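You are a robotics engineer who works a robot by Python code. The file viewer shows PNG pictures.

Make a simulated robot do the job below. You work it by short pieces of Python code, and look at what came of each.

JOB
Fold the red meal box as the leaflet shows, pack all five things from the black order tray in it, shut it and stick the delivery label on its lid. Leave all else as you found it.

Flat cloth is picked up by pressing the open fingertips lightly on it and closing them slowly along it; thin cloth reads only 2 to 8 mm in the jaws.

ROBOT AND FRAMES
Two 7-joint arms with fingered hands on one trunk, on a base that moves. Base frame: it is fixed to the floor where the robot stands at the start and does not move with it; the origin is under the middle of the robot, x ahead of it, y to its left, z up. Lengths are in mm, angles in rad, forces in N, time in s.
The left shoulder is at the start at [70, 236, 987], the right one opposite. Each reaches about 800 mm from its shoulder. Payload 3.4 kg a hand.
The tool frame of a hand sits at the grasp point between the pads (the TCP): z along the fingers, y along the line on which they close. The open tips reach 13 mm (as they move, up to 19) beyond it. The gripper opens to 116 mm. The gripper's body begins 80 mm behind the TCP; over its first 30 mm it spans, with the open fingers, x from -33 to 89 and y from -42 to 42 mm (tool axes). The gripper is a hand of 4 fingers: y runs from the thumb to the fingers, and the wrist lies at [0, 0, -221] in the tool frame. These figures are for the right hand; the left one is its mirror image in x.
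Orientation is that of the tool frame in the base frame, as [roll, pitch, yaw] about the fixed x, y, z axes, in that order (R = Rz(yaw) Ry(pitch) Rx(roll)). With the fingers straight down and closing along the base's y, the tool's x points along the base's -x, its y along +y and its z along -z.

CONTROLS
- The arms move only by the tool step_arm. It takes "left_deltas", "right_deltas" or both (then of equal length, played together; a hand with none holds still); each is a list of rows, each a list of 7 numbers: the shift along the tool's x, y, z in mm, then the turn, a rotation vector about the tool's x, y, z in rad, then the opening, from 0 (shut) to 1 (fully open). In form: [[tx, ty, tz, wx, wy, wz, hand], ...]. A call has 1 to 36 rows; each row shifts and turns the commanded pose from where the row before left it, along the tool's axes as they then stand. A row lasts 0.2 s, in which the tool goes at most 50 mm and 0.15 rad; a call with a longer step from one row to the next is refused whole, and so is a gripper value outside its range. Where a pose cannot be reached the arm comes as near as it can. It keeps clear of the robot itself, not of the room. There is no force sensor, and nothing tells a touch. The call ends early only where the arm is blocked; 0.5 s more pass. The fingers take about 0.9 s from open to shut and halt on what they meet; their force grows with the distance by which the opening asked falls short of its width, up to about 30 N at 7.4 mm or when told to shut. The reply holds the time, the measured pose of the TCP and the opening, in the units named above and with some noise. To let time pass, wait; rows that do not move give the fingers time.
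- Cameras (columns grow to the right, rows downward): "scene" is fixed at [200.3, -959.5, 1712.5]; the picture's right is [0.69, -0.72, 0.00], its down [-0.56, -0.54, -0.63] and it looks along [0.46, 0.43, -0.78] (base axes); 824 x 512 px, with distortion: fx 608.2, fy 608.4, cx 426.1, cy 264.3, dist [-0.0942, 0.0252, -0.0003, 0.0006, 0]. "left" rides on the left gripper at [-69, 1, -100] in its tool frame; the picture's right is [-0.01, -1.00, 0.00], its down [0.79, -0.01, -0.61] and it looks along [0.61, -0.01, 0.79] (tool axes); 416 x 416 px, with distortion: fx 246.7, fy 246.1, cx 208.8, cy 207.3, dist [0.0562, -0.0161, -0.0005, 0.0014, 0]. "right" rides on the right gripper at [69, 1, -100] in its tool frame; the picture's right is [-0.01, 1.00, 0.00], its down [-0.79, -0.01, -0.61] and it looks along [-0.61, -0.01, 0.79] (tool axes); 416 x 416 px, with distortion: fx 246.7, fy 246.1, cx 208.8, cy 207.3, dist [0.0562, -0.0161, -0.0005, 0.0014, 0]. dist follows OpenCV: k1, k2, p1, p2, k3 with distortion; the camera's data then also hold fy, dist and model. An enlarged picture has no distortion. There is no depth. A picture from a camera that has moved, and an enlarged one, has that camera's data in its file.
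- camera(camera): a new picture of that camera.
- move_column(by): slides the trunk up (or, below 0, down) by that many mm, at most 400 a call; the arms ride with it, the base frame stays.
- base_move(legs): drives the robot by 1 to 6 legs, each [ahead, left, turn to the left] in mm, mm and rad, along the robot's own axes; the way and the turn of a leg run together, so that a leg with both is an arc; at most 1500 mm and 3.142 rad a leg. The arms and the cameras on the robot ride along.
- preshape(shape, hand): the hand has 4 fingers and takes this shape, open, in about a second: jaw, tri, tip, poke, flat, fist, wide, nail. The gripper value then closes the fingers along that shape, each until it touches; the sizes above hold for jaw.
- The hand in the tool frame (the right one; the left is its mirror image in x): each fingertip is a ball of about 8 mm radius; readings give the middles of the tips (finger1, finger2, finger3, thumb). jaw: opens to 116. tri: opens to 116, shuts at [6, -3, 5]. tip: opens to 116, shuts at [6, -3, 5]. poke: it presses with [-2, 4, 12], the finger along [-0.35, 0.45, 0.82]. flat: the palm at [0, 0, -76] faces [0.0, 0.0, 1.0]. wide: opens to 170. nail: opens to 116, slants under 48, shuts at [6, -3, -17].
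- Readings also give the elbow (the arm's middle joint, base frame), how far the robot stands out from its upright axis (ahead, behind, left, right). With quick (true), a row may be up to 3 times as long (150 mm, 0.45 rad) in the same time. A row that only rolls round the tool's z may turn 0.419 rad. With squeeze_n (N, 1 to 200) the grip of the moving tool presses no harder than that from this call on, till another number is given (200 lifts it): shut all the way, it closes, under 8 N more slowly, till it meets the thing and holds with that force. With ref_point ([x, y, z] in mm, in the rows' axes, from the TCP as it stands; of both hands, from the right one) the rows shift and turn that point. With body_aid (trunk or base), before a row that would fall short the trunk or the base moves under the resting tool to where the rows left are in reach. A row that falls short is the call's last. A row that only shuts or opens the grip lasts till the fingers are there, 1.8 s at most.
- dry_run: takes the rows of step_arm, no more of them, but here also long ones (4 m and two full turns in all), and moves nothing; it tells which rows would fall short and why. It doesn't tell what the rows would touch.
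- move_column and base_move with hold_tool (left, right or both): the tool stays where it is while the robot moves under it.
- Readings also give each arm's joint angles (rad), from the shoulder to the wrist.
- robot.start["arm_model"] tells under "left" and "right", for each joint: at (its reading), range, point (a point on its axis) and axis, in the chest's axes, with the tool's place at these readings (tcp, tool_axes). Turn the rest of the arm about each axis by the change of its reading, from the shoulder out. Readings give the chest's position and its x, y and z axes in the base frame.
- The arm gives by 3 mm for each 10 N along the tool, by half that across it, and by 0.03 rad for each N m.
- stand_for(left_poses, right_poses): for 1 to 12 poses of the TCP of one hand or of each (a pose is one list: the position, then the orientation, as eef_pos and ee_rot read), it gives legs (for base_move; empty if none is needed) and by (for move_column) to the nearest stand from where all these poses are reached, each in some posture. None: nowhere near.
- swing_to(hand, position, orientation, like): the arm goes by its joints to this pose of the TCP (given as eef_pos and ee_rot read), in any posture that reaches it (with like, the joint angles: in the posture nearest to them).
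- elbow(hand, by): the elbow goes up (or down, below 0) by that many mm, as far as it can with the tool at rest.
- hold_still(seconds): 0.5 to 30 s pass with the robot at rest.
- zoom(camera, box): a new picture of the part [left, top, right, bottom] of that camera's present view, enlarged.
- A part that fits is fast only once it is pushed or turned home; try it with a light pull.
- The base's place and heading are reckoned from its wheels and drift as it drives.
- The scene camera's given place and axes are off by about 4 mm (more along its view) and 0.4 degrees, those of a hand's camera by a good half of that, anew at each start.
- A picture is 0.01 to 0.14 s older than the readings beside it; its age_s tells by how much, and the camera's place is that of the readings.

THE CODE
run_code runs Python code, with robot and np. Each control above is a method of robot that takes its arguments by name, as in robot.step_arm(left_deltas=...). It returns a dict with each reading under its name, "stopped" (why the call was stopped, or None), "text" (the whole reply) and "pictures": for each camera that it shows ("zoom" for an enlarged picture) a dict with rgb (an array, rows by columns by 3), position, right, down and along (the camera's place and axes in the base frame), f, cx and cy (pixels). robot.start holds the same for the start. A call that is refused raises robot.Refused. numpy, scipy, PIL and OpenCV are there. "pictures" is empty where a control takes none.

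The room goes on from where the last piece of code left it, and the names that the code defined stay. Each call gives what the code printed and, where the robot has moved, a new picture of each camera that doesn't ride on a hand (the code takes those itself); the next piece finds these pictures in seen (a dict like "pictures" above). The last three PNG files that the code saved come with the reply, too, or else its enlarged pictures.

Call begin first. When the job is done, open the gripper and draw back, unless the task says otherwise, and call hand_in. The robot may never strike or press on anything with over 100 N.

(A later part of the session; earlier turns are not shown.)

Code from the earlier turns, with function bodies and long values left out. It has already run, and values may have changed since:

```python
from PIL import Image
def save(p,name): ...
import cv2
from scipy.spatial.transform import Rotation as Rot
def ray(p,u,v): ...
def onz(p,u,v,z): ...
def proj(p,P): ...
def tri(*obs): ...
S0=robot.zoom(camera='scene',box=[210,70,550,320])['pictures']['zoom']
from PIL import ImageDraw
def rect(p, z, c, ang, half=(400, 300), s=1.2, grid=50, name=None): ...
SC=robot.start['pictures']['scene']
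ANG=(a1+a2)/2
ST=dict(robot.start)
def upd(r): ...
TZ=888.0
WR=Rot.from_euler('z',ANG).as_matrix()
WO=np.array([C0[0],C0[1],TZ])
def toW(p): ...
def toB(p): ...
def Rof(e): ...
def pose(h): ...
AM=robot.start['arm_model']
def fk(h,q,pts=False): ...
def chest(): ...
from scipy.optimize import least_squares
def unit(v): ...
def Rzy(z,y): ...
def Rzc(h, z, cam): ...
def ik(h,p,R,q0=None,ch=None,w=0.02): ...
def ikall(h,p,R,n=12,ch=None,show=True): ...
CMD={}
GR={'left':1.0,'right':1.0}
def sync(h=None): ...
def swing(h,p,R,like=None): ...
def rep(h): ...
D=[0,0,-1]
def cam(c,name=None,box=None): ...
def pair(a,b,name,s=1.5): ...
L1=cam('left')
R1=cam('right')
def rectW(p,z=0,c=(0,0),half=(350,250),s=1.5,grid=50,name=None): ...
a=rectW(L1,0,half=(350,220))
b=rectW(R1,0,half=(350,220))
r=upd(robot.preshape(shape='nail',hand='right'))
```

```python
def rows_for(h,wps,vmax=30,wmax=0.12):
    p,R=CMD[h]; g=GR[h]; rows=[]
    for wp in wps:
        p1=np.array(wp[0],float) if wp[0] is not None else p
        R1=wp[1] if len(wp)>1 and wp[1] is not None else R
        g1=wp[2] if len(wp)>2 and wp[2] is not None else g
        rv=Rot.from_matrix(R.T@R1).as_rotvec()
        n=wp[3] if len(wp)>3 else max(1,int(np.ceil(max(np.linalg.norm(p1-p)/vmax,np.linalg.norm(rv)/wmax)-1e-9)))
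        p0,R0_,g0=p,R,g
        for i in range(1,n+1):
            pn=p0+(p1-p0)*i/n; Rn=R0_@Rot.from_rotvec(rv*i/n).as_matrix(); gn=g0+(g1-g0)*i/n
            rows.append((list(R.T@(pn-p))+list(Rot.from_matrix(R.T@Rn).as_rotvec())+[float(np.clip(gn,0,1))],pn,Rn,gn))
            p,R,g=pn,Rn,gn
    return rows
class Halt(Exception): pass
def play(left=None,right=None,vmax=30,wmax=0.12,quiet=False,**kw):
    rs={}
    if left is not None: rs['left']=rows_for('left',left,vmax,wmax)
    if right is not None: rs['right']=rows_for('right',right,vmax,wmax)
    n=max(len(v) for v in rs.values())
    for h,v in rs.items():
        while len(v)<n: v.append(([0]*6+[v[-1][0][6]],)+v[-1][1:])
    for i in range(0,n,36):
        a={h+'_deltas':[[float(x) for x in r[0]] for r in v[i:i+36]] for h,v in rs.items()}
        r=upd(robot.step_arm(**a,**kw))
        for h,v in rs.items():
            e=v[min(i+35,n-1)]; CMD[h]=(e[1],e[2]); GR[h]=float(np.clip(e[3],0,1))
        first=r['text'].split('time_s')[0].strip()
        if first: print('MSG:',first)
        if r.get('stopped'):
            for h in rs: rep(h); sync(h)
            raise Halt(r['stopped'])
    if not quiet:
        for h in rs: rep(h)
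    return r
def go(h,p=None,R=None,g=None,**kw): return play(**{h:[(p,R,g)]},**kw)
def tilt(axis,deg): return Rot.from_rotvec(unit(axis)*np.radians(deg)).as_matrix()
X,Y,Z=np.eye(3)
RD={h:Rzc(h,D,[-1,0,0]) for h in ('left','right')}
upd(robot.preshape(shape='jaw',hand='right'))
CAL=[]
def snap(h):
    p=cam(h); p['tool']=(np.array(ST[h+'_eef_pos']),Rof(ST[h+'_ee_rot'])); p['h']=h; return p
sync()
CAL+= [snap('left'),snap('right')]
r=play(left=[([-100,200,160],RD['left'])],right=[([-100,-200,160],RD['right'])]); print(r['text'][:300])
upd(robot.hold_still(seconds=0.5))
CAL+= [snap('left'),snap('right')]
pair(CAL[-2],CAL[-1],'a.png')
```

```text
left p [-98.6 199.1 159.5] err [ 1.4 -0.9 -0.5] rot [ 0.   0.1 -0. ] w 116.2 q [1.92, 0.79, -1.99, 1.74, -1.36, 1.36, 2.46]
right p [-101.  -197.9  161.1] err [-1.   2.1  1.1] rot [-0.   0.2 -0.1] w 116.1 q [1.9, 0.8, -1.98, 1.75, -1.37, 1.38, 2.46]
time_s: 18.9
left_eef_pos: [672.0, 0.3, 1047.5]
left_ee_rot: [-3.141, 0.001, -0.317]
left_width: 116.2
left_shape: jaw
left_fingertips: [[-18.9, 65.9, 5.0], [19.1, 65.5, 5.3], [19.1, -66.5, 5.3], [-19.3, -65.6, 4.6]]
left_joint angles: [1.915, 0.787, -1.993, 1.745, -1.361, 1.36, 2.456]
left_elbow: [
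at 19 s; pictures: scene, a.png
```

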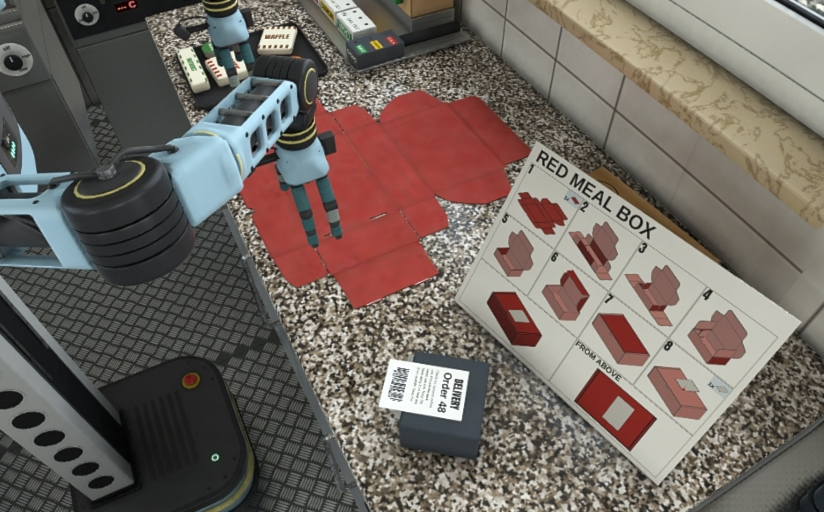

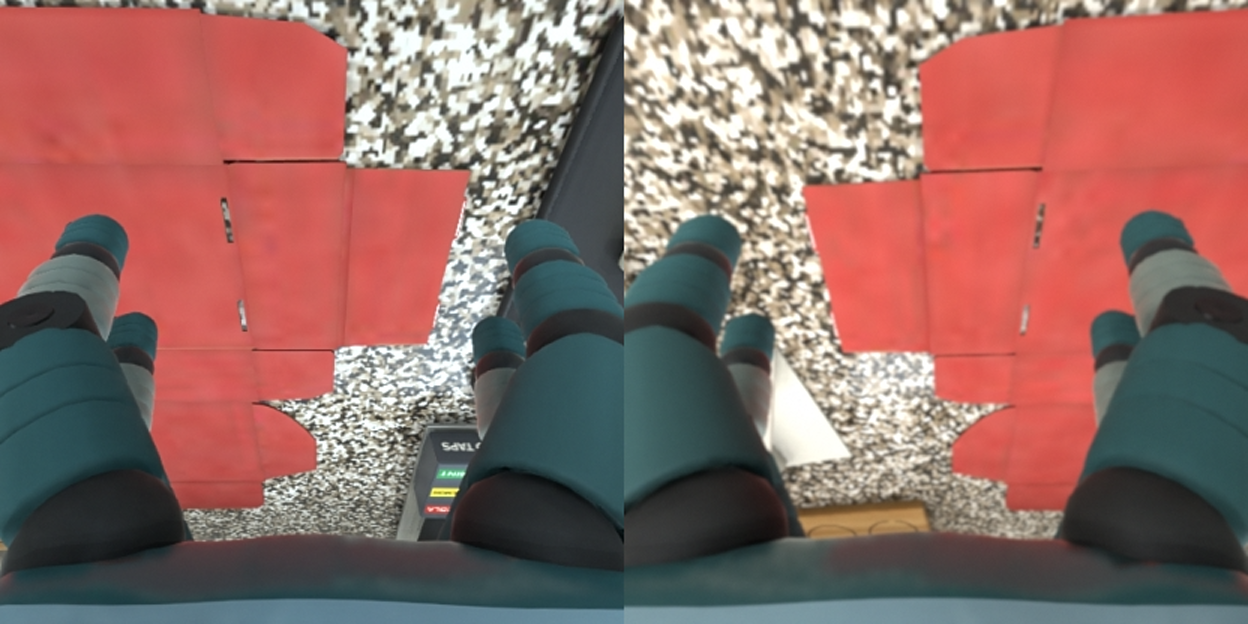

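```python
for (pl,yaw,tl) in [([-100,200,160],40,0),([-60,220,140],-45,0),([-40,200,150],0,-25),([-120,180,200],80,-15),([-60,190,110],10,-15)]:
    w={}
    for h,sg in(('left',1),('right',-1)):
        w[h]=[([pl[0],sg*pl[1],pl[2]],tilt(Z,-sg*yaw)@tilt(Y,-tl)@RD[h])]
    play(**w); upd(robot.hold_still(seconds=0.5))
    CAL+= [snap('left'),snap('right')]
ims=[np.vstack([CAL[i]['rgb'],CAL[i+1]['rgb']]) for i in range(4,14,2)]
Image.fromarray(np.hstack(ims).astype(np.uint8)).resize((1560,624)).save('a.png')
cam('scene','b.png',[200,60,440,260])
```

```text
left p [-97.7 198.9 159.6] err [ 2.3 -1.1 -0.4] rot [-0.3 -0.   0. ] w 116.2 q [1.87, 0.8, -1.94, 1.74, -1.39, 1.39, 1.76]
right p [ -98.8 -200.3  159.8] err [ 1.2 -0.3 -0.2] rot [ 0.  -0.1  0.3] w 116.1 q [1.86, 0.82, -1.92, 1.76, -1.4, 1.4, 1.76]
left p [-58.9 220.3 140.2] err [1.1 0.3 0.2] rot [ 0.1 -0.1  0.1] w 116.2 q [2.11, 0.57, -2.41, 1.54, -1.06, 1.11, 3.01]
right p [ -58.8 -219.   140.4] err [1.2 1.  0.4] rot [-0.1  0.  -0. ] w 116.1 q [2.12, 0.58, -2.41, 1.55, -1.06, 1.11, 3.01]
left p [-38.8 200.  149.7] err [ 1.2 -0.  -0.3] rot [-0.1  0.   0.2] w 116.2 q [1.7, 0.2, -2.16, 0.6, -0.9, 1.79, 1.88]
right p [ -39.5 -199.   149.7] err [ 0.5  1.  -0.3] rot [-0.1 -0.2 -0.1] w 116.1 q [1.71, 0.22, -2.16, 0.63, -0.9, 1.78, 1.89]
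left p [-118.   179.4  199.8] err [ 2.  -0.6 -0.2] rot [ 0.1 -0.4  0.2] w 116.2 q [2.09, 0.55, -2.09, 1.72, -1.27, 1.53, 1.2]
right p [-120.3 -179.1  199.7] err [-0.3  0.9 -0.3] rot [ 0.1  0.1 -0. ] w 116.1 q [2.08, 0.55, -2.09, 1.72, -1.27, 1.54, 1.19]
left p [-58.4 190.4 111.9] err [1.6 0.4 1.9] rot [ 0.  -0.1  0.4] w 116.2 q [1.79, 0.41, -2.15, 1.15, -1.05, 1.45, 1.98]
right p [ -59.3 -189.6  109.9] err [ 0.7  0.4 -0.1] rot [-0.2  0.  -0.2] w 116.1 q [1.81, 0.41, -2.18, 1.16, -1.04, 1.44, 1.98]
at 36 s; pictures: scene, a.png, b.png
```

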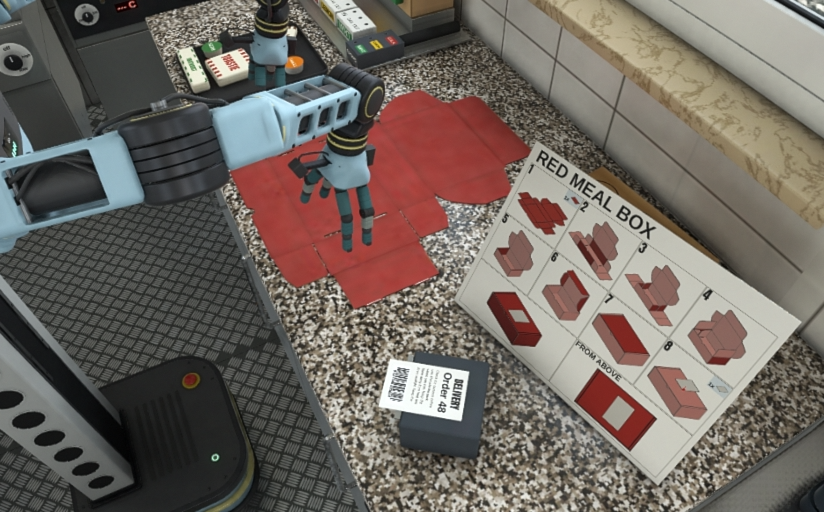

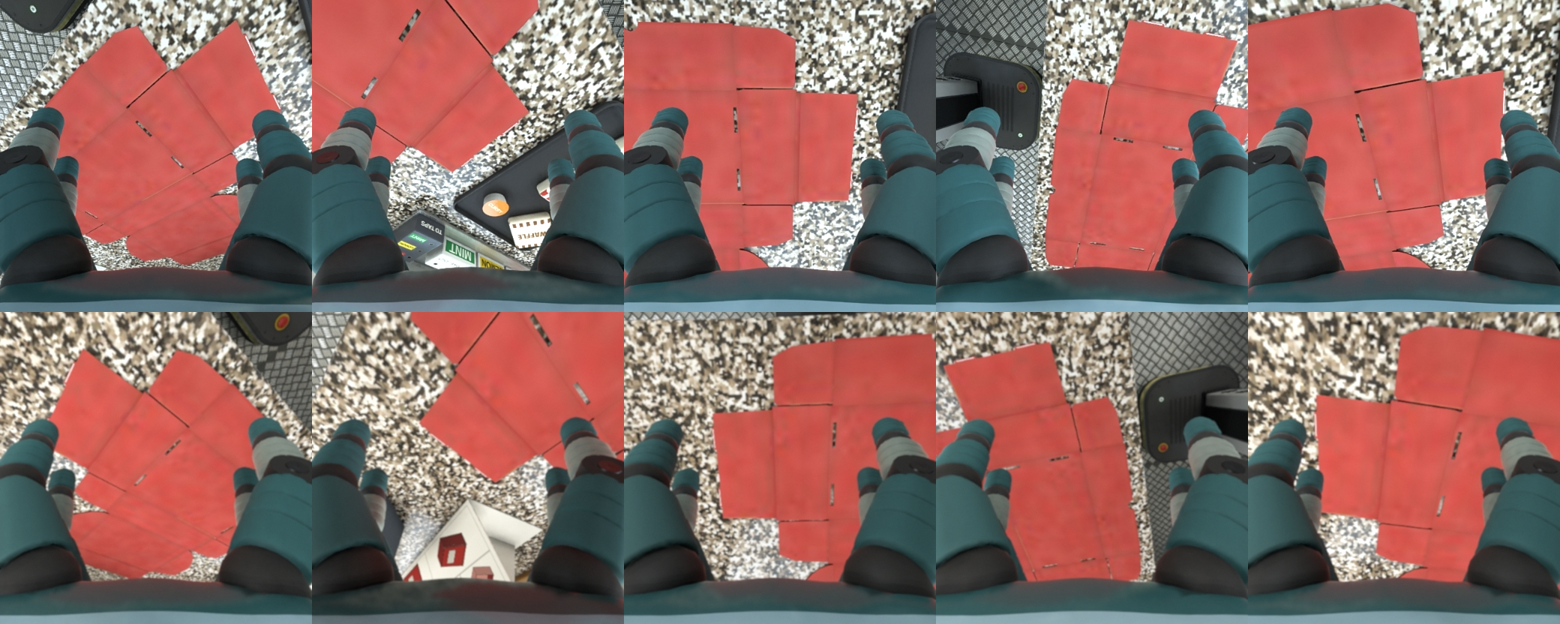

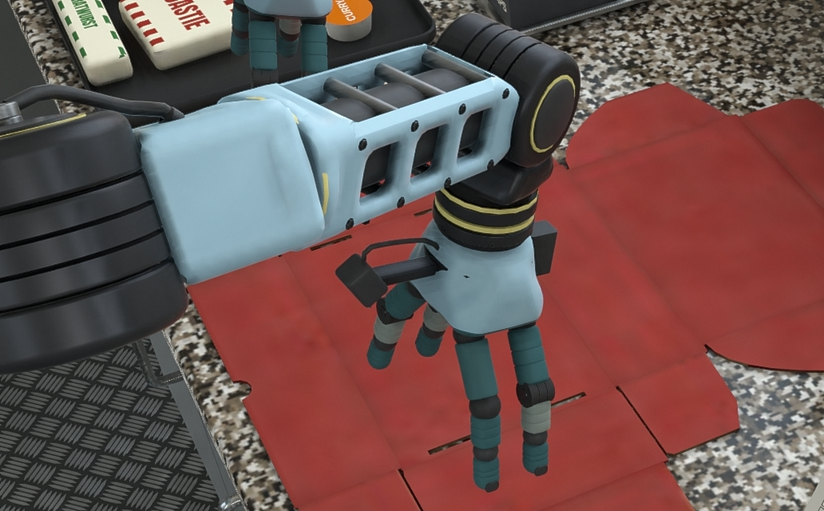

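```python
views=CAL+[dict(SC,h='scene')]
HU,HV=420,560
def rg(p):
    im=np.array(rectW(p,-1,c=(100,0),half=(HV,HU),s=1,grid=0)); g=cv2.cvtColor(im,cv2.COLOR_RGB2GRAY).astype(np.float32)
    sat=im.max(2).astype(int)-im.min(2); ok=(sat<60)&(g>0); return g,ok
RG=[rg(p) for p in views]
M=[]
for i in range(len(views)):
  for j in range(i+1,len(views)):
    gi,oi=RG[i];gj,oj=RG[j];c=0
    for r_ in range(40,2*HU-40,30):
      for c_ in range(40,2*HV-40,30):
        u=100+HU-r_; v=HV-c_
        if u<-178 or u>300 or v>330 or v<-400: continue
        if oi[r_-15:r_+16,c_-15:c_+16].mean()<0.97 or oj[r_-15:r_+16,c_-15:c_+16].mean()<0.9: continue
        t=gi[r_-15:r_+16,c_-15:c_+16]
        if t.std()<25: continue
        m=cv2.matchTemplate(gj[r_-30:r_+31,c_-30:c_+31],t,cv2.TM_CCOEFF_NORMED)
        _,mx,_,(x,y)=cv2.minMaxLoc(m)
        if mx<0.75 or min(x,y)==0 or max(x,y)==30: continue
        dx=0.5*(m[y,x-1]-m[y,x+1])/(m[y,x-1]-2*mx+m[y,x+1]); dy=0.5*(m[y-1,x]-m[y+1,x])/(m[y-1,x]-2*mx+m[y+1,x])
        Pi=toB([u,v,-1]);Pj=toB([u-(y+dy-15),v-(x+dx-15),-1])
        M.append((i,j,unit(Pi-views[i]['position']),unit(Pj-views[j]['position'])))
print(len(M))
I=np.array([m[0] for m in M]);J=np.array([m[1] for m in M]);DI=np.array([m[2] for m in M]);DJ=np.array([m[3] for m in M])
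CA=[np.stack([p['right'],p['down'],p['along']],1) for p in views]
hid={'left':0,'right':1,'scene':2}
def resid(x,full=False):
    O=[];Rs=[]
    for p,A in zip(views,CA):
        k=hid[p['h']]*6; O.append(p['position']+A@x[k:k+3]); Rs.append(A@Rot.from_rotvec(x[k+3:k+6]/1000).as_matrix()@A.T)
    O=np.array(O);Rs=np.array(Rs); z=TZ+x[18]
    def hit(I,Dd):
        d=np.einsum('nij,nj->ni',Rs[I],Dd); return (O[I]+d*((z-O[I,2])/d[:,2])[:,None])[:,:2]
    e=(hit(I,DI)-hit(J,DJ))
    if full: return e
    pr=np.r_[x[0:3]/2.5,x[3:6]/4,x[6:9]/2.5,x[9:12]/4,x[12:15]/8,x[15:18]/10]
    return np.r_[e.ravel()/4,pr]
s=least_squares(resid,np.zeros(19),loss='soft_l1',f_scale=0.7)
print(s.x); e0=resid(np.zeros(19),True);e=resid(s.x,True)
print(np.median(np.linalg.norm(e0,axis=1)),np.median(np.linalg.norm(e,axis=1)))
XC=s.x
```

```text
826
[  0.8  -1.   -1.2   3.8  -3.8  -2.8   3.   -0.   -0.5   3.6  -0.3  -0.1   5.8  -6.5 -11.7  -6.7  -4.8 -15.8  -9.8]
4.3369301500244175 1.146994422587935
at 36 s; pictures: none, as the robot has not moved
```

```python
def fix(p,h):
    p=dict(p); A=np.stack([p['right'],p['down'],p['along']],1); k=hid[h]*6
    p['position']=p['position']+A@XC[k:k+3]; A=A@Rot.from_rotvec(XC[k+3:k+6]/1000).as_matrix()
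    p['right'],p['down'],p['along']=A.T; p['h']=h; return p
def cam(c,name=None,box=None):
    r=upd(robot.zoom(camera=c,box=box) if box is not None else robot.camera(camera=c))
    p=fix(r['pictures']['zoom' if box is not None else c],c)
    if name: save(p,name)
    return p
TZ=878.5; WO[2]=TZ; sync()
a=rectW(fix(CAL[8],'left'),2,half=(350,200));b=rectW(fix(CAL[9],'right'),2,half=(350,200));c=rectW(fix(S0,'scene'),2,half=(350,200))
Image.fromarray(np.vstack([np.array(a),np.array(b)])).save('a.png'); c.save('b.png')
```

```text
at 36 s; pictures: a.png, b.png
```

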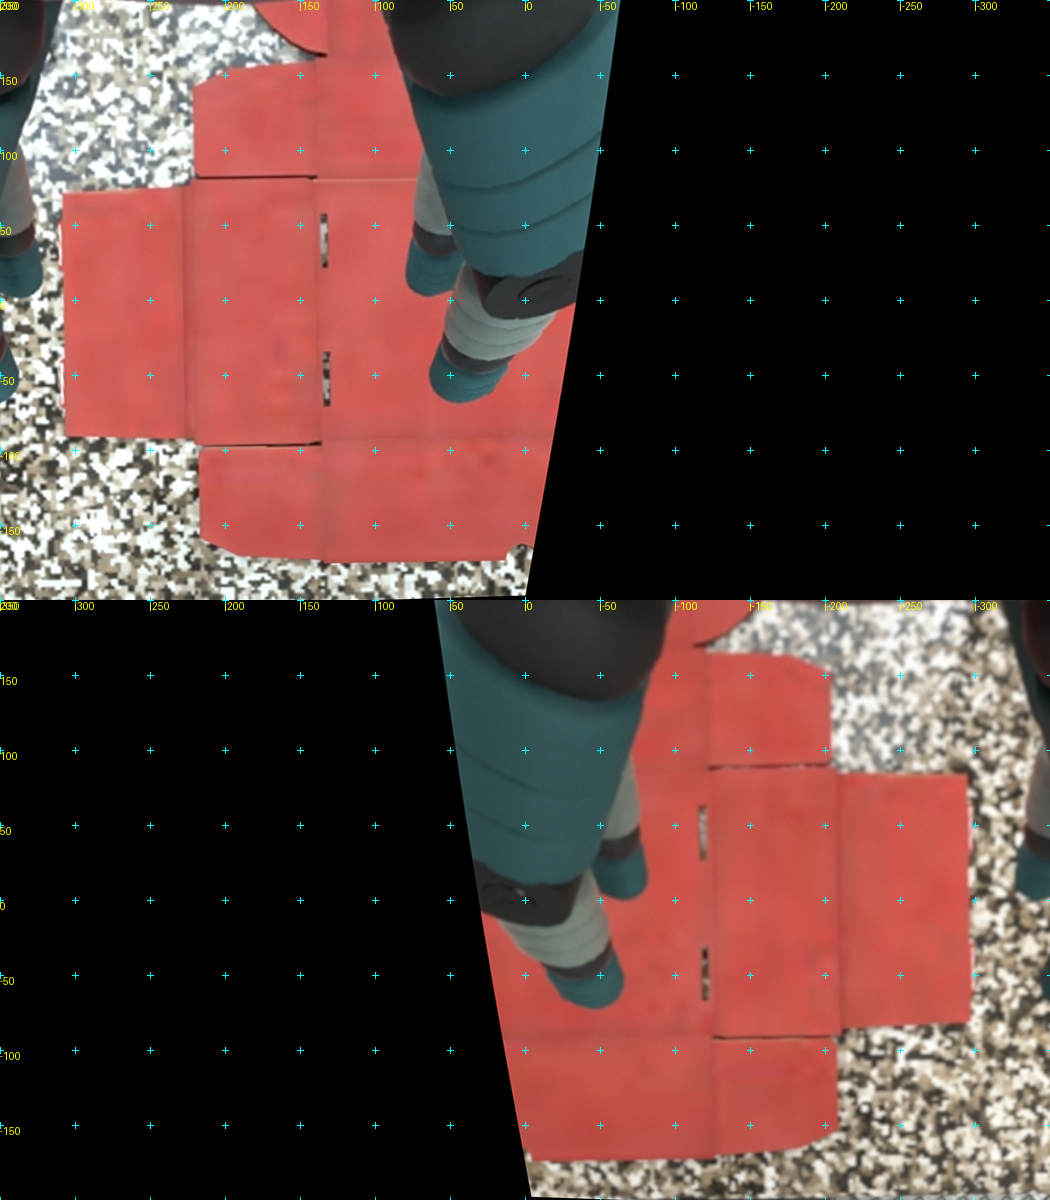

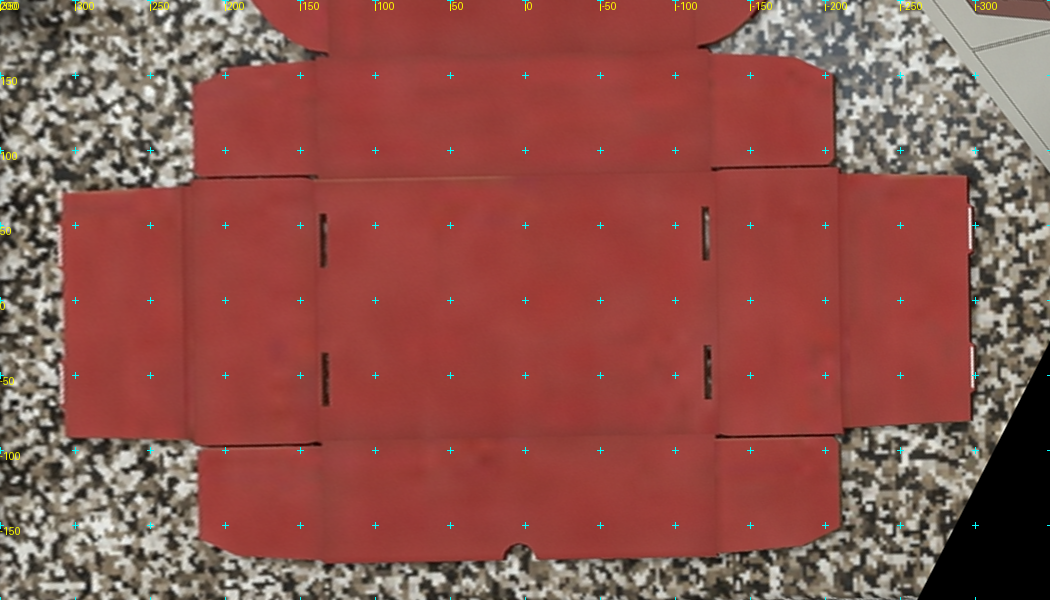

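```python
WO=toB([-4,6.3,0]); ANG+=np.radians(1.1); WR=Rot.from_euler('z',ANG).as_matrix(); sync()
RD={h:Rzc(h,D,[-1,0,0]) for h in ('left','right')}
# left looks at right hand
play(left=[([-120,170,200],Rzc('left',[0,-0.75,-0.66],[0,0.66,-0.75])if False else tilt(Z,-90)@RD['left'])],right=[([-120,-120,170],tilt(Z,90)@RD['right'])])
def shape(h,s):
    r=upd(robot.preshape(shape=s,hand=h)); GR[h]=1.0; return r
shape('right','nail')
for g in (0.6,0.41,0.3,0.2,0.1,0.0):
    go('right',g=g,quiet=True); print(g,ST['right_width'],ST['right_fingertips'])
a=cam('left'); b=cam('right'); pair(a,b,'a.png')
```

```text
left p [-120.6  168.9  198.6] err [-0.6 -1.1 -1.4] rot [ 0.1  0.  -0.2] w 116.2 q [2.04, 0.76, -2.03, 1.86, -1.28, 1.37, 1.0]
right p [-120.3 -121.7  170.5] err [-0.3 -1.7  0.5] rot [ 0.1 -0.2  0.1] w 116.1 q [1.96, 0.58, -2.03, 1.79, -1.3, 1.28, 1.07]
0.6 70.1 [[19.1, 38.0, 3.0], [-18.7, 37.8, 2.5], [-18.9, -38.1, 3.4], [19.5, -40.3, 2.9]]
0.41 46.7 [[18.8, 24.2, -13.4], [-18.3, 24.0, -13.5], [-18.9, -23.6, -12.9], [19.0, -26.2, -13.7]]
0.3 33.6 [[18.9, 24.5, -17.5], [-19.3, 23.5, -16.9], [-19.2, -24.0, -16.5], [18.2, -25.0, -16.9]]
0.2 23.8 [[18.6, 18.9, -18.6], [-18.9, 18.9, -18.6], [-19.5, -19.5, -17.8], [19.5, -20.1, -17.0]]
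0.1 11.9 [[18.2, 13.4, -17.9], [-19.5, 13.8, -17.8], [-18.9, -13.3, -17.8], [18.6, -13.4, -17.1]]
0.0 0.0 [[18.9, 5.8, -18.3], [-18.9, 3.6, -18.9], [-18.6, -4.6, -19.2], [18.4, -4.0, -19.6]]
at 47 s; pictures: scene, a.png
```

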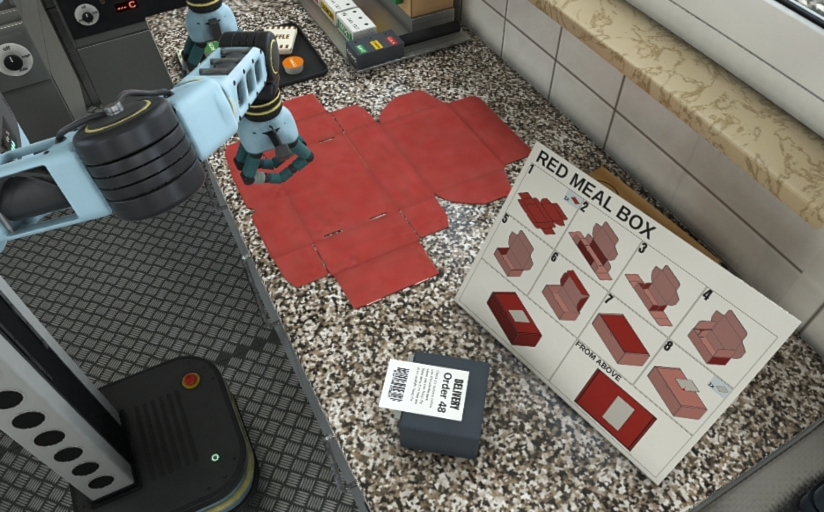

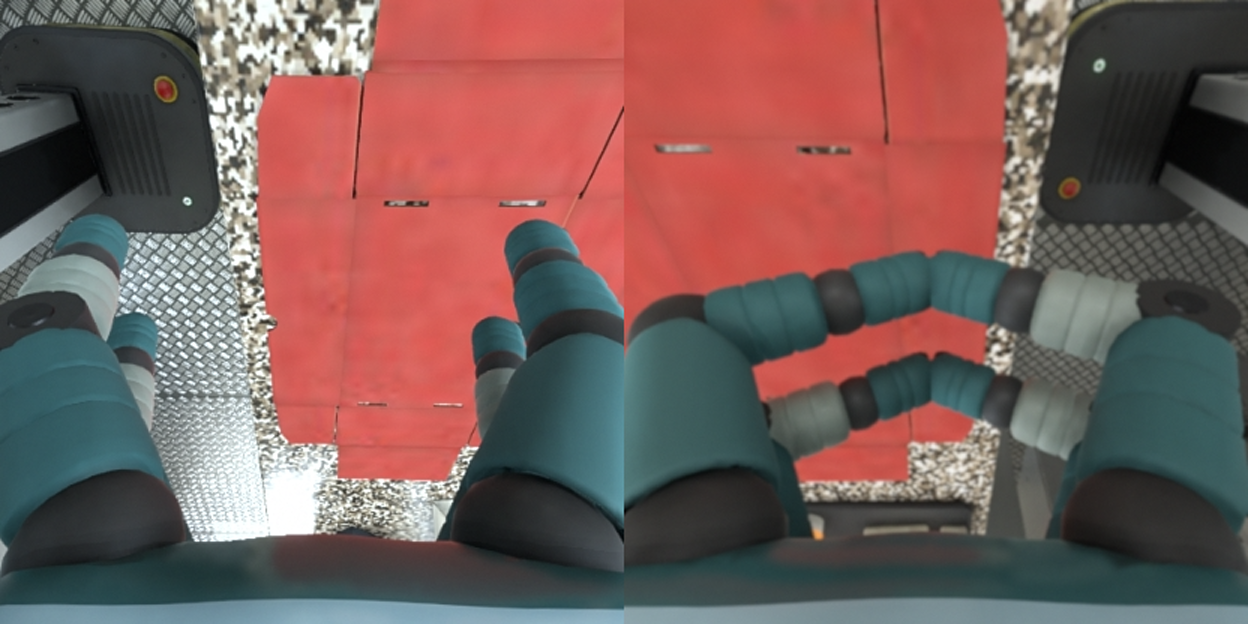

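```python
Rl=Rzc('left',[0,-0.8,-0.6],[0,0.6,-0.8])
print(ik('left',[-120,60,130],Rl))
play(left=[([-120,120,150],Rl),([-120,60,130],Rl)],right=[([-120,-100,150],None,0.35)])
a=cam('left'); 
go('right',g=0.0)
b=cam('left'); pair(a,b,'a.png')
```

```text
(array([ 0.9,  0.9, -1.2,  1.8, -1.2,  0.9,  0.5]), np.float64(0.0005022165918115416), np.float64(4.555343287748445e-06), np.float64(0.7193065249137918), array([-346.2,  440.3,  284.3]))
left p [-122.1   60.3  128.6] err [-2.1  0.3 -1.4] rot [-0.  -0.  -0.5] w 116.2 q [1.5, 0.95, -1.87, 1.8, -0.76, 0.66, 0.29]
right p [-119.5  -99.9  149.7] err [ 0.5  0.1 -0.3] rot [ 0.1 -0.2  0.1] w 39.1 q [1.92, 0.51, -2.03, 1.75, -1.31, 1.25, 1.11]
right p [-118.8 -100.7  149.5] err [ 1.2 -0.7 -0.5] rot [ 0.1 -0.2  0.1] w 0.0 q [1.92, 0.51, -2.03, 1.75, -1.31, 1.25, 1.1]
at 53 s; pictures: scene, a.png
```

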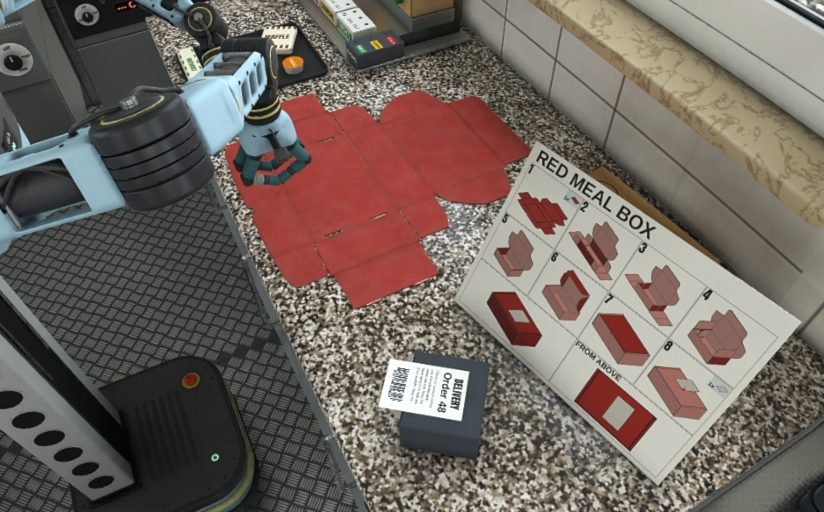

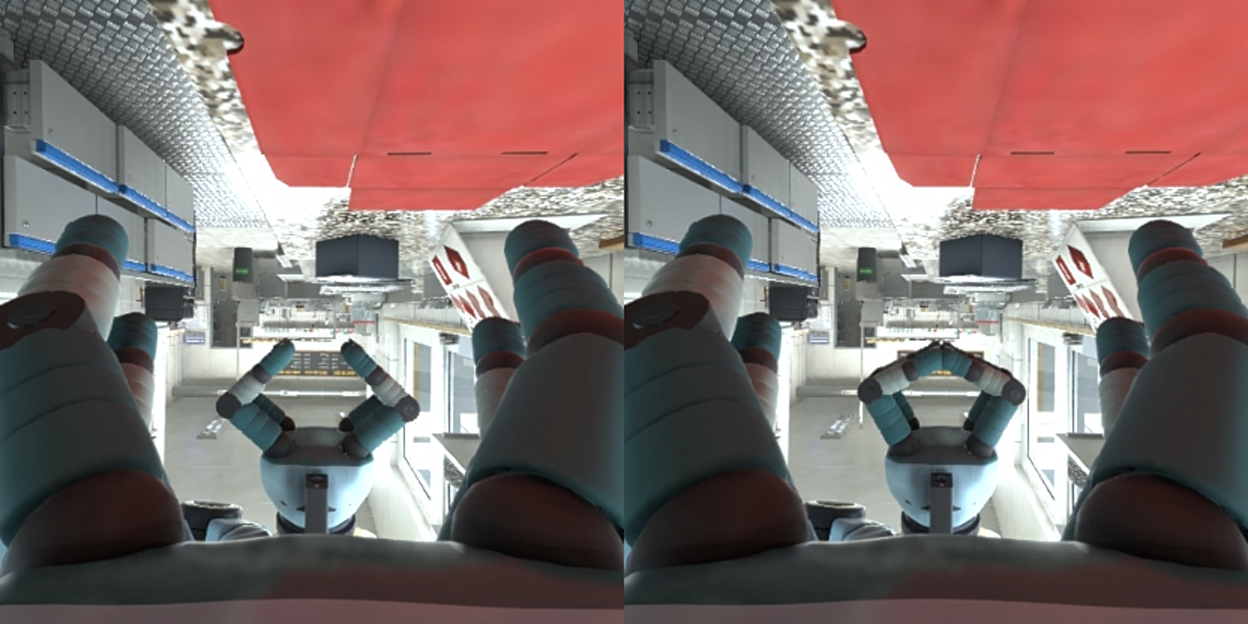

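```python
def handview(h,p,lab):
    # image rectified on the tool's y-z plane through x=-19
    pp,R=pose(h); s=2.2
    yy,zz=np.meshgrid(np.arange(-100,100,1/s),np.arange(-150,40,1/s))
    P=toB(pp+(-19)*R[:,0]+yy.reshape(-1,1)*R[:,1]+zz.reshape(-1,1)*R[:,2])
    uv=proj(p,P).reshape(*yy.shape,2).astype(np.float32)
    im=Image.fromarray(cv2.remap(p['rgb'].astype(np.uint8),uv[...,0],uv[...,1],cv2.INTER_CUBIC)); d=ImageDraw.Draw(im)
    for y in range(-100,100,20):
        for z in range(-140,40,20):
            j,i=(y+100)*s,(z+150)*s; c=(255,0,0) if y==0 or z==0 else (255,255,0); d.line([(j-2,i),(j+2,i)],fill=c);d.line([(j,i-2),(j,i+2)],fill=c)
    d.text((3,3),lab,fill=(255,0,0)); return np.array(im)
ims=[]
BX=[130,210,290,370]
for s_,g in (('nail',0.35),('nail',0.15),('jaw',0.0),('jaw',0.4),('poke',None),('flat',None)):
    if ST['right_shape']!=s_: shape('right',s_)
    if g is not None: go('right',g=g,quiet=True)
    print(s_,g,ST['right_width'],ST['right_fingertips'])
    ims.append(handview('right',cam('left',box=BX),f'{s_} {g}'))
Image.fromarray(np.vstack([np.hstack(ims[:3]),np.hstack(ims[3:])])).save('a.png')
```

```text
nail 0.35 39.8 [[19.1, 25.7, -15.6], [-18.9, 26.4, -16.3], [-19.2, -25.9, -15.2], [19.6, -26.1, -16.4]]
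nail 0.15 17.5 [[18.9, 13.5, -18.9], [-18.6, 14.6, -20.7], [-18.8, -14.4, -19.3], [18.8, -16.0, -19.3]]
jaw 0.0 0.0 [[18.9, 5.6, 4.5], [-19.4, 4.0, 4.1], [-19.3, -5.6, 3.7], [19.3, -4.1, 3.7]]
jaw 0.4 45.5 [[19.8, 31.0, 5.4], [-19.0, 31.2, 4.4], [-19.4, -30.8, 5.5], [19.3, -31.4, 5.4]]
poke None 0.0 [[18.2, 11.3, -18.9], [-18.8, 12.3, -19.0], [-18.8, -12.1, -17.3], [3.4, 2.9, 6.5]]
flat None 0.0 [[18.9, 19.3, 14.1], [-18.8, 10.7, 13.2], [-18.7, -12.4, 13.4], [8.7, 18.8, 2.3]]
at 64 s; pictures: scene, a.png
```

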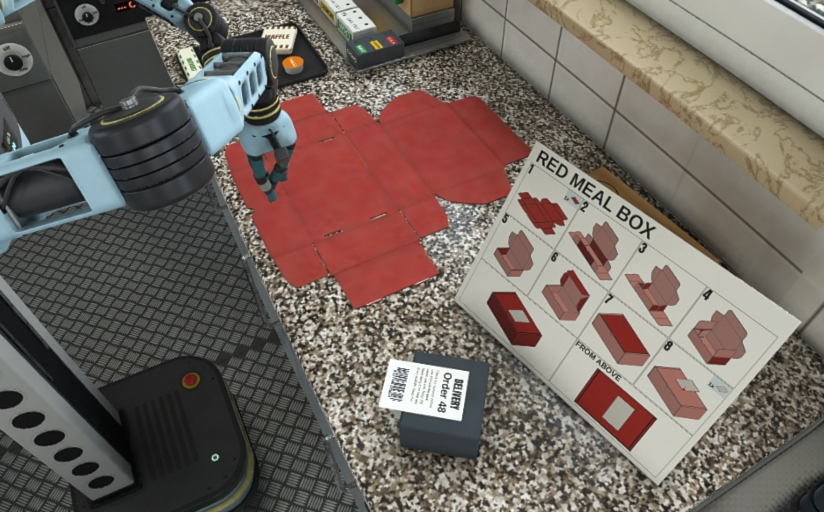

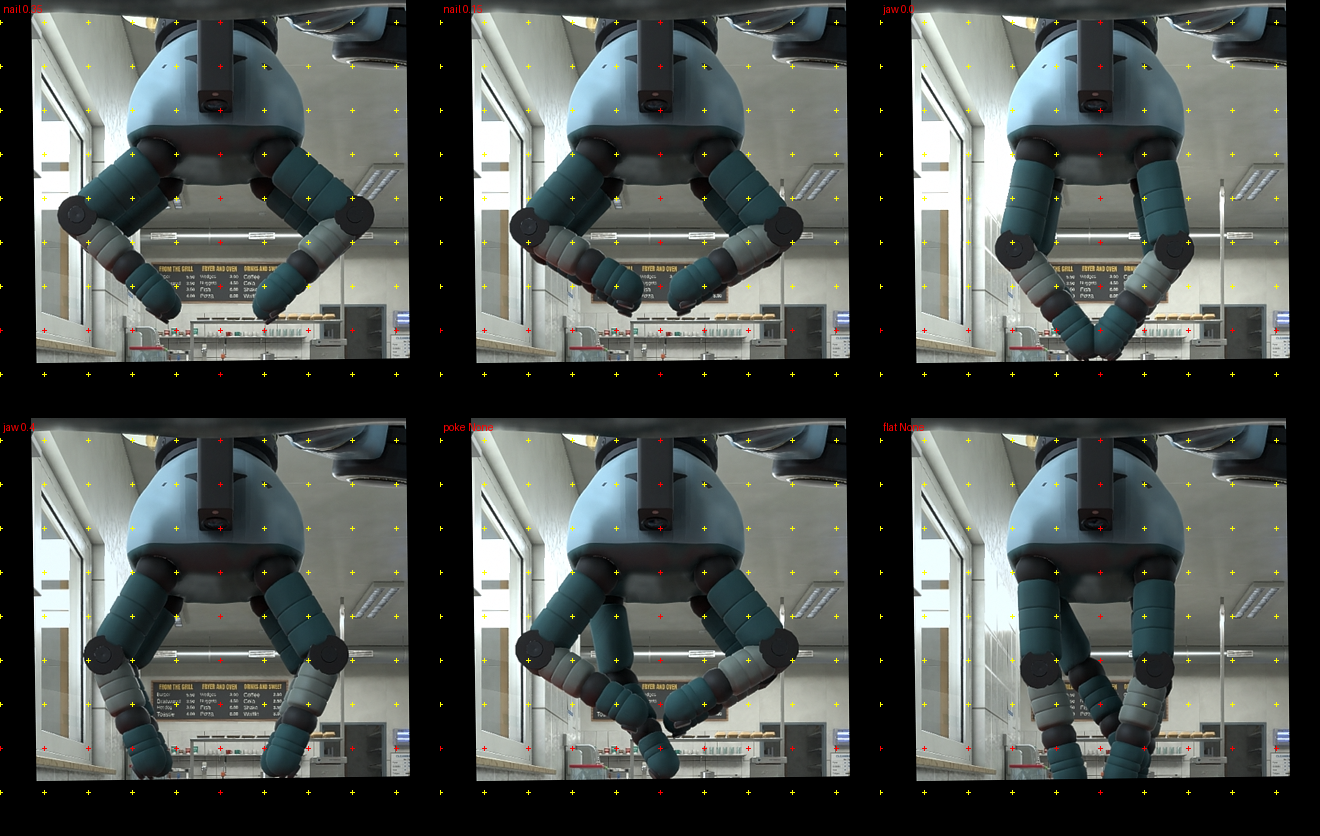

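```python
shape('right','jaw')
RO={'left':Rzc('left',D,[0,1,0]),'right':Rzc('right',D,[0,-1,0])}
play(left=[([-120,120,160],None),([0,255,100],RO['left']),([0,255,40],None)],right=[([-150,-120,150],RO['right'],1.0)])
def tips(h):
    p,R=pose(h); return p+np.array(ST[h+'_fingertips'])@R.T
for z in (26,22,19,16,14,12,10):
    go('left',[0,255,z],quiet=True); p,R=pose('left'); print(z,p,tips('left')[:,2],np.array(ST['left_fingertips'])[:,1:].ravel(),ST['left_width'])
```

```text
left p [  2.1 253.7  38.9] err [ 2.1 -1.3 -1.1] rot [-0.2  0.3 -0.1] w 116.2 q [1.62, 0.55, -2.14, 1.1, -1.26, 1.12, 0.48]
right p [-150.3 -120.5  149.1] err [-0.3 -0.5 -0.9] rot [ 0.1 -0.2  0.1] w 115.3 q [1.96, 0.62, -2.07, 1.92, -1.35, 1.23, 1.17]
26 [  2.  252.9  24.1] [19.3 19.2 18.6 19.1] [ 65.9   5.   65.5   5.3 -66.5   5.3 -65.6   4.6] 116.2
22 [  0.2 253.   20.2] [15.4 15.4 14.7 15.1] [ 65.9   5.   65.5   5.3 -66.5   5.3 -65.6   4.6] 116.2
19 [  2.2 253.2  17. ] [12.2 12.2 11.5 11.9] [ 65.9   5.   65.5   5.3 -66.5   5.3 -65.6   4.6] 116.2
16 [  1.  253.5  17.2] [12.2 12.2 13.2 12.8] [ 65.9   5.   65.5   5.3 -66.5   4.  -65.6   4.1] 116.3
14 [  1.1 253.4  16.8] [11.8 11.6 12.8 12.6] [ 65.9   5.   65.5   5.3 -66.5   4.  -65.6   4.1] 116.3
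12 [ -0.7 252.4  15.2] [10.5 11.1  9.9 10. ] [ 66.9   4.7  66.9   4.2 -66.    5.3 -65.8   5.1] 116.3
10 [ -1.  252.5  14.9] [10.3  9.9 10.  10. ] [ 65.6   4.4  66.    5.  -67.2   5.1 -66.7   4.9] 115.8
at 73 s; pictures: scene
```

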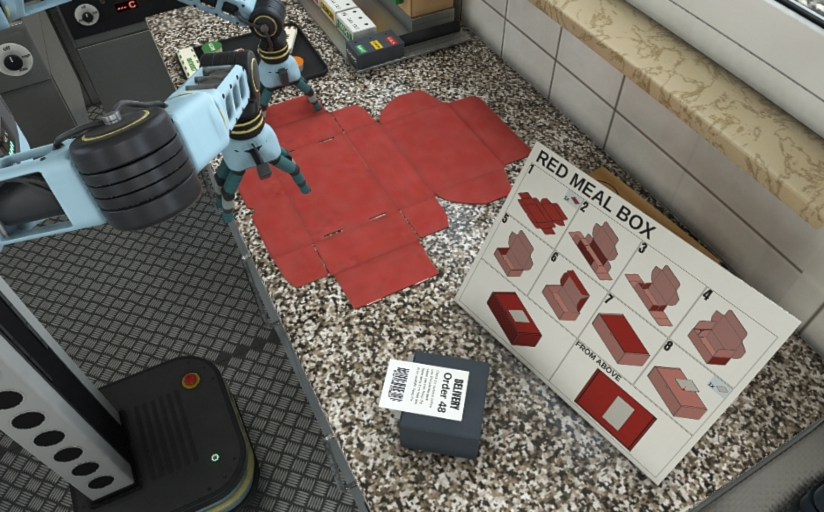

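```python
def resync(h,n=3):
    ps=[];Rs=[]
    for i in range(n):
        upd(robot.hold_still(seconds=0.5)); p,R=pose(h); ps.append(p);Rs.append(R)
    CMD[h]=(np.mean(ps,0),Rot.from_matrix(np.array(Rs)).mean().as_matrix())
resync('right')
def tipref(g,side=1): return np.array([0,side*(58*g+8),5.])
def at(P,R,ref): return np.array(P,float)-R@ref
def zs(P,size=60,name=None,c='scene'):
    base=SCf if c=='scene' else cam(c)
    u,v=proj(base,toB(P))[0]; k=824/512 if c=='scene' else 1
    Wd,H=(824,512) if c=='scene' else (416,416)
    u=np.clip(u,size*k,Wd-size*k); v=np.clip(v,size,H-size)
    return cam(c,name,[int(u-size*k),int(v-size),int(u+size*k),int(v+size)])
SCf=fix(SC,'scene')
g=0.6; Rs_=tilt(Y,-42)@RO['right']
print(Rs_[:,2],Rs_[:,1], ik('right',at([-182,-45,12],Rs_,tipref(g)),Rs_))
play(right=[(at([-182,-45,60],Rs_,tipref(g)),Rs_,g),(at([-182,-45,20],Rs_,tipref(g)),Rs_,g)])
print(tips('right'))
zs([-175,-45,15],43,'a.png'); cam('right','b.png')
```

```text
[ 0.7  0.  -0.7] [-0.7  0.  -0.7] (array([ 1.4,  0.4, -2.1,  2.1, -2.7,  1.4,  2. ]), np.float64(0.015389733841819265), np.float64(0.00016699283161365492), np.float64(0.15566856981595478), array([-258.7, -315.3,  343.1]))
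right p [-151.7  -43.3   52.3] err [ 1.9  1.7 -0.1] rot [ 0.   0.2 -0.1] w 68.3 q [1.73, 0.2, -2.31, 2.11, -2.54, 1.28, 2.28]
[[-181.4  -61.7   20.7]
 [-181.2  -24.    20.7]
 [-117.   -24.6   76. ]
 [-115.8  -61.6   77.1]]
at 78 s; pictures: scene, a.png, b.png
```

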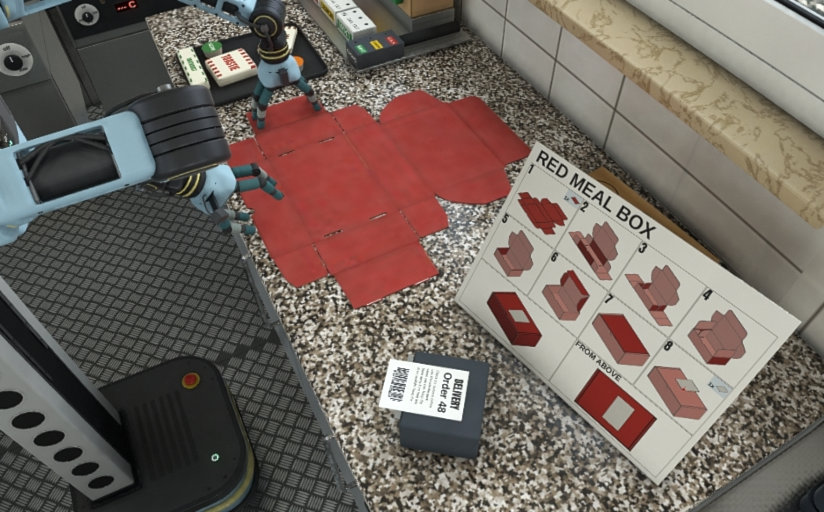

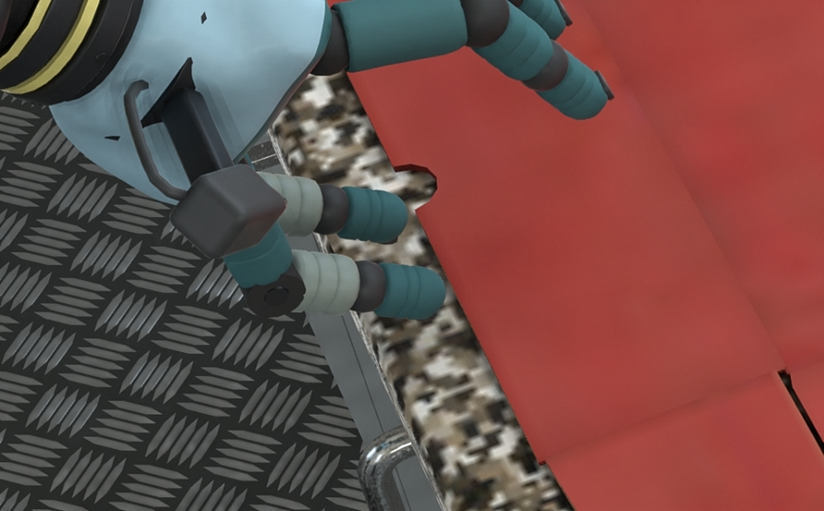

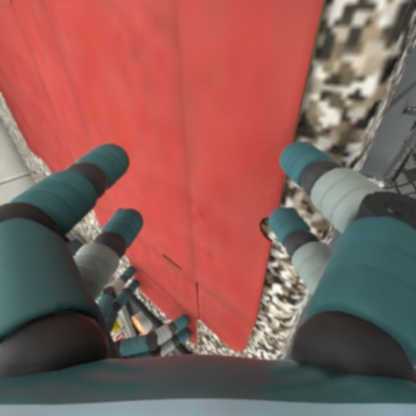

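```python
for z in (14,11,9,7):
    go('right',at([-183,-45,z],Rs_,tipref(g)),quiet=True); print(z,tips('right')[:2].ravel(),pose('right')[0]-CMD['right'][0],ST['right_fingertips'][:2])
a=cam('right',box=[220,100,360,240])
for u in (-175,-168,-162):
    go('right',at([u,-45,7],Rs_,tipref(g)),quiet=True,vmax=4); print(u,tips('right')[:2].ravel(),pose('right')[0]-CMD['right'][0],ST['right_fingertips'][:2])
b=cam('right',box=[220,100,360,240]); pair(a,b,'b.png')
zs([-175,-45,15],43,'a.png');
```

```text
14 [-184.1  -60.8   16.2 -183.9  -23.1   16.2] [0.2 2.7 1.4] [[18.5, 43.2, 3.7], [-19.2, 43.1, 3.9]]
11 [-182.3  -60.3   12.1 -182.   -22.6   12.1] [2.  3.1 0.3] [[18.5, 43.2, 3.7], [-19.2, 43.1, 3.9]]
9 [-183.5  -62.2   10.9 -183.5  -23.7   11.2] [0.5 2.  0.7] [[19.3, 42.7, 3.7], [-19.2, 42.6, 3.4]]
7 [-180.6  -61.3   10.4 -181.   -22.6   10.4] [1.  2.4 1.9] [[18.7, 40.8, 5.1], [-20.0, 41.0, 4.8]]
-175 [-174.3  -60.8   10.8 -174.6  -23.2   11.3] [1.5 2.9 3.5] [[18.7, 43.2, 4.7], [-18.9, 43.1, 4.1]]
-168 [-171.4  -62.2   11.2 -170.7  -24.1   11.5] [-0.8  2.4  4.8] [[19.5, 45.1, 4.5], [-18.6, 44.3, 4.8]]
-162 [-166.3  -64.3   10.9 -166.2  -26.5   10.7] [-2.3  0.1  4. ] [[19.2, 44.4, 4.6], [-18.6, 44.3, 4.8]]
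at 84 s; pictures: scene, b.png, a.png
```

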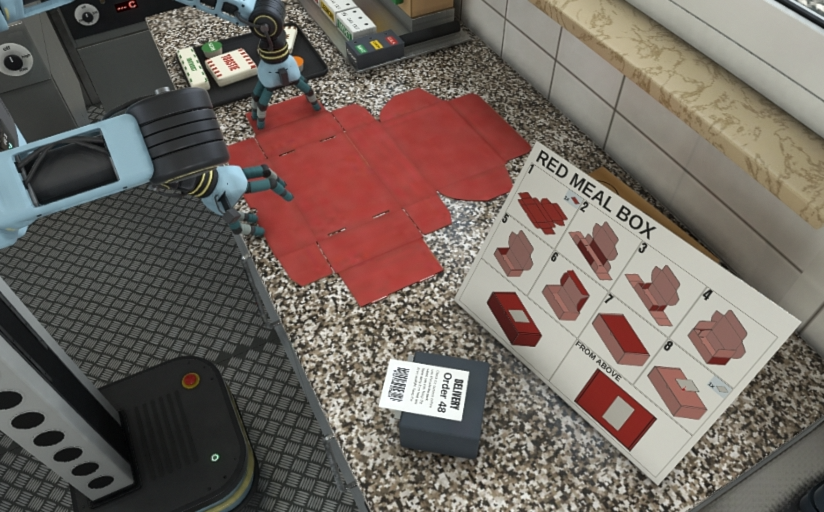

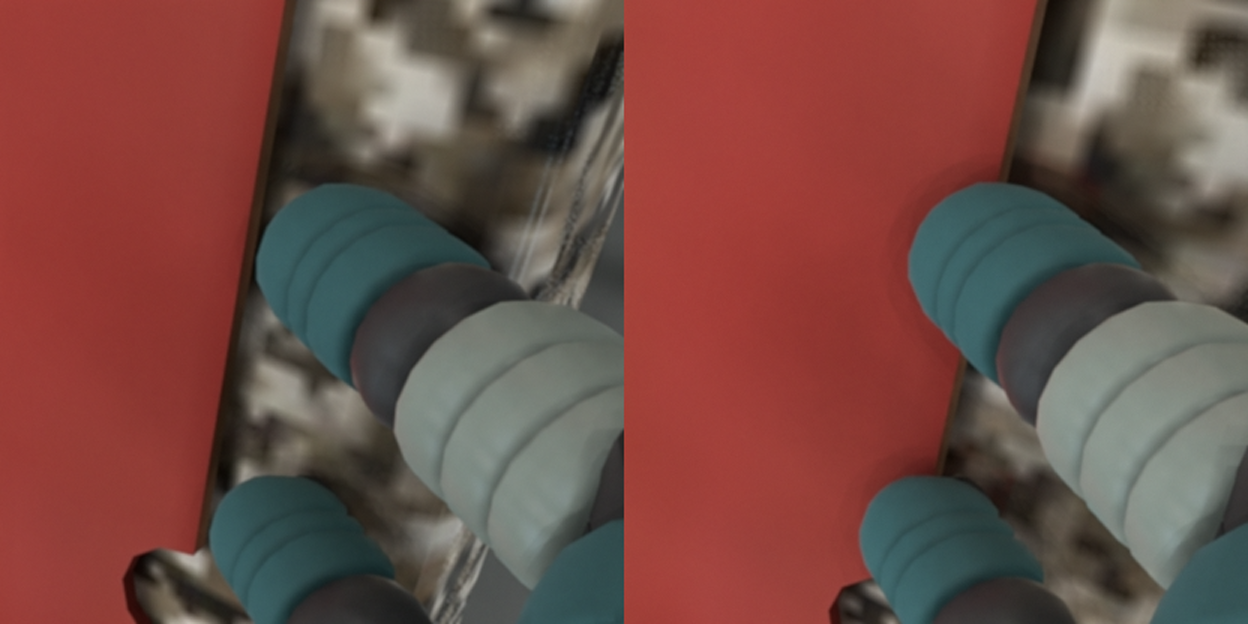

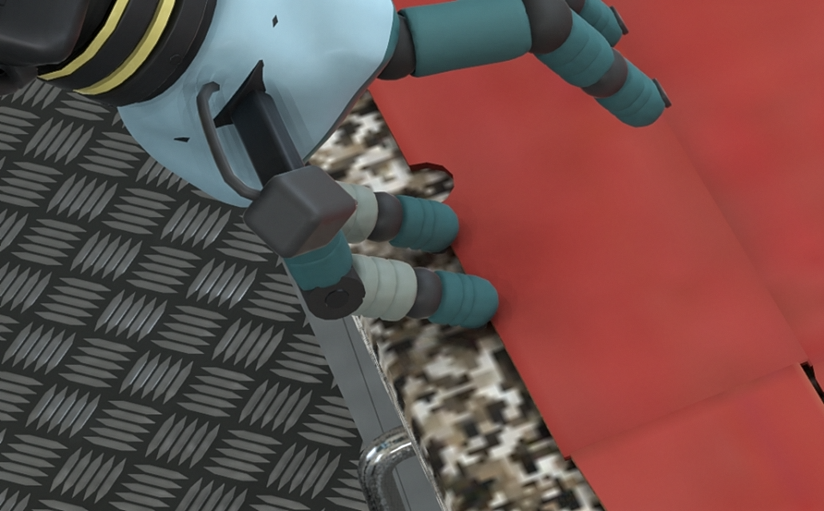

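```python
play(right=[(at([-163,-45,14],Rs_,tipref(g)),),(at([-162,-45,22],Rs_,tipref(g)),)],vmax=4); print(tips('right')[:2])
b=cam('right'); c=cam('right',box=[220,100,360,240]); pair(b,c,'b.png')
zs([-175,-45,15],60,'a.png');
```

```text
right p [-130.5  -45.    56.7] err [3.  0.  2.3] rot [ 0.1  0.  -0.1] w 69.0 q [1.75, 0.21, -2.3, 2.07, -2.52, 1.23, 2.24]
[[-159.   -64.    23.7]
 [-159.3  -25.7   23.8]]
at 85 s; pictures: scene, b.png, a.png
```

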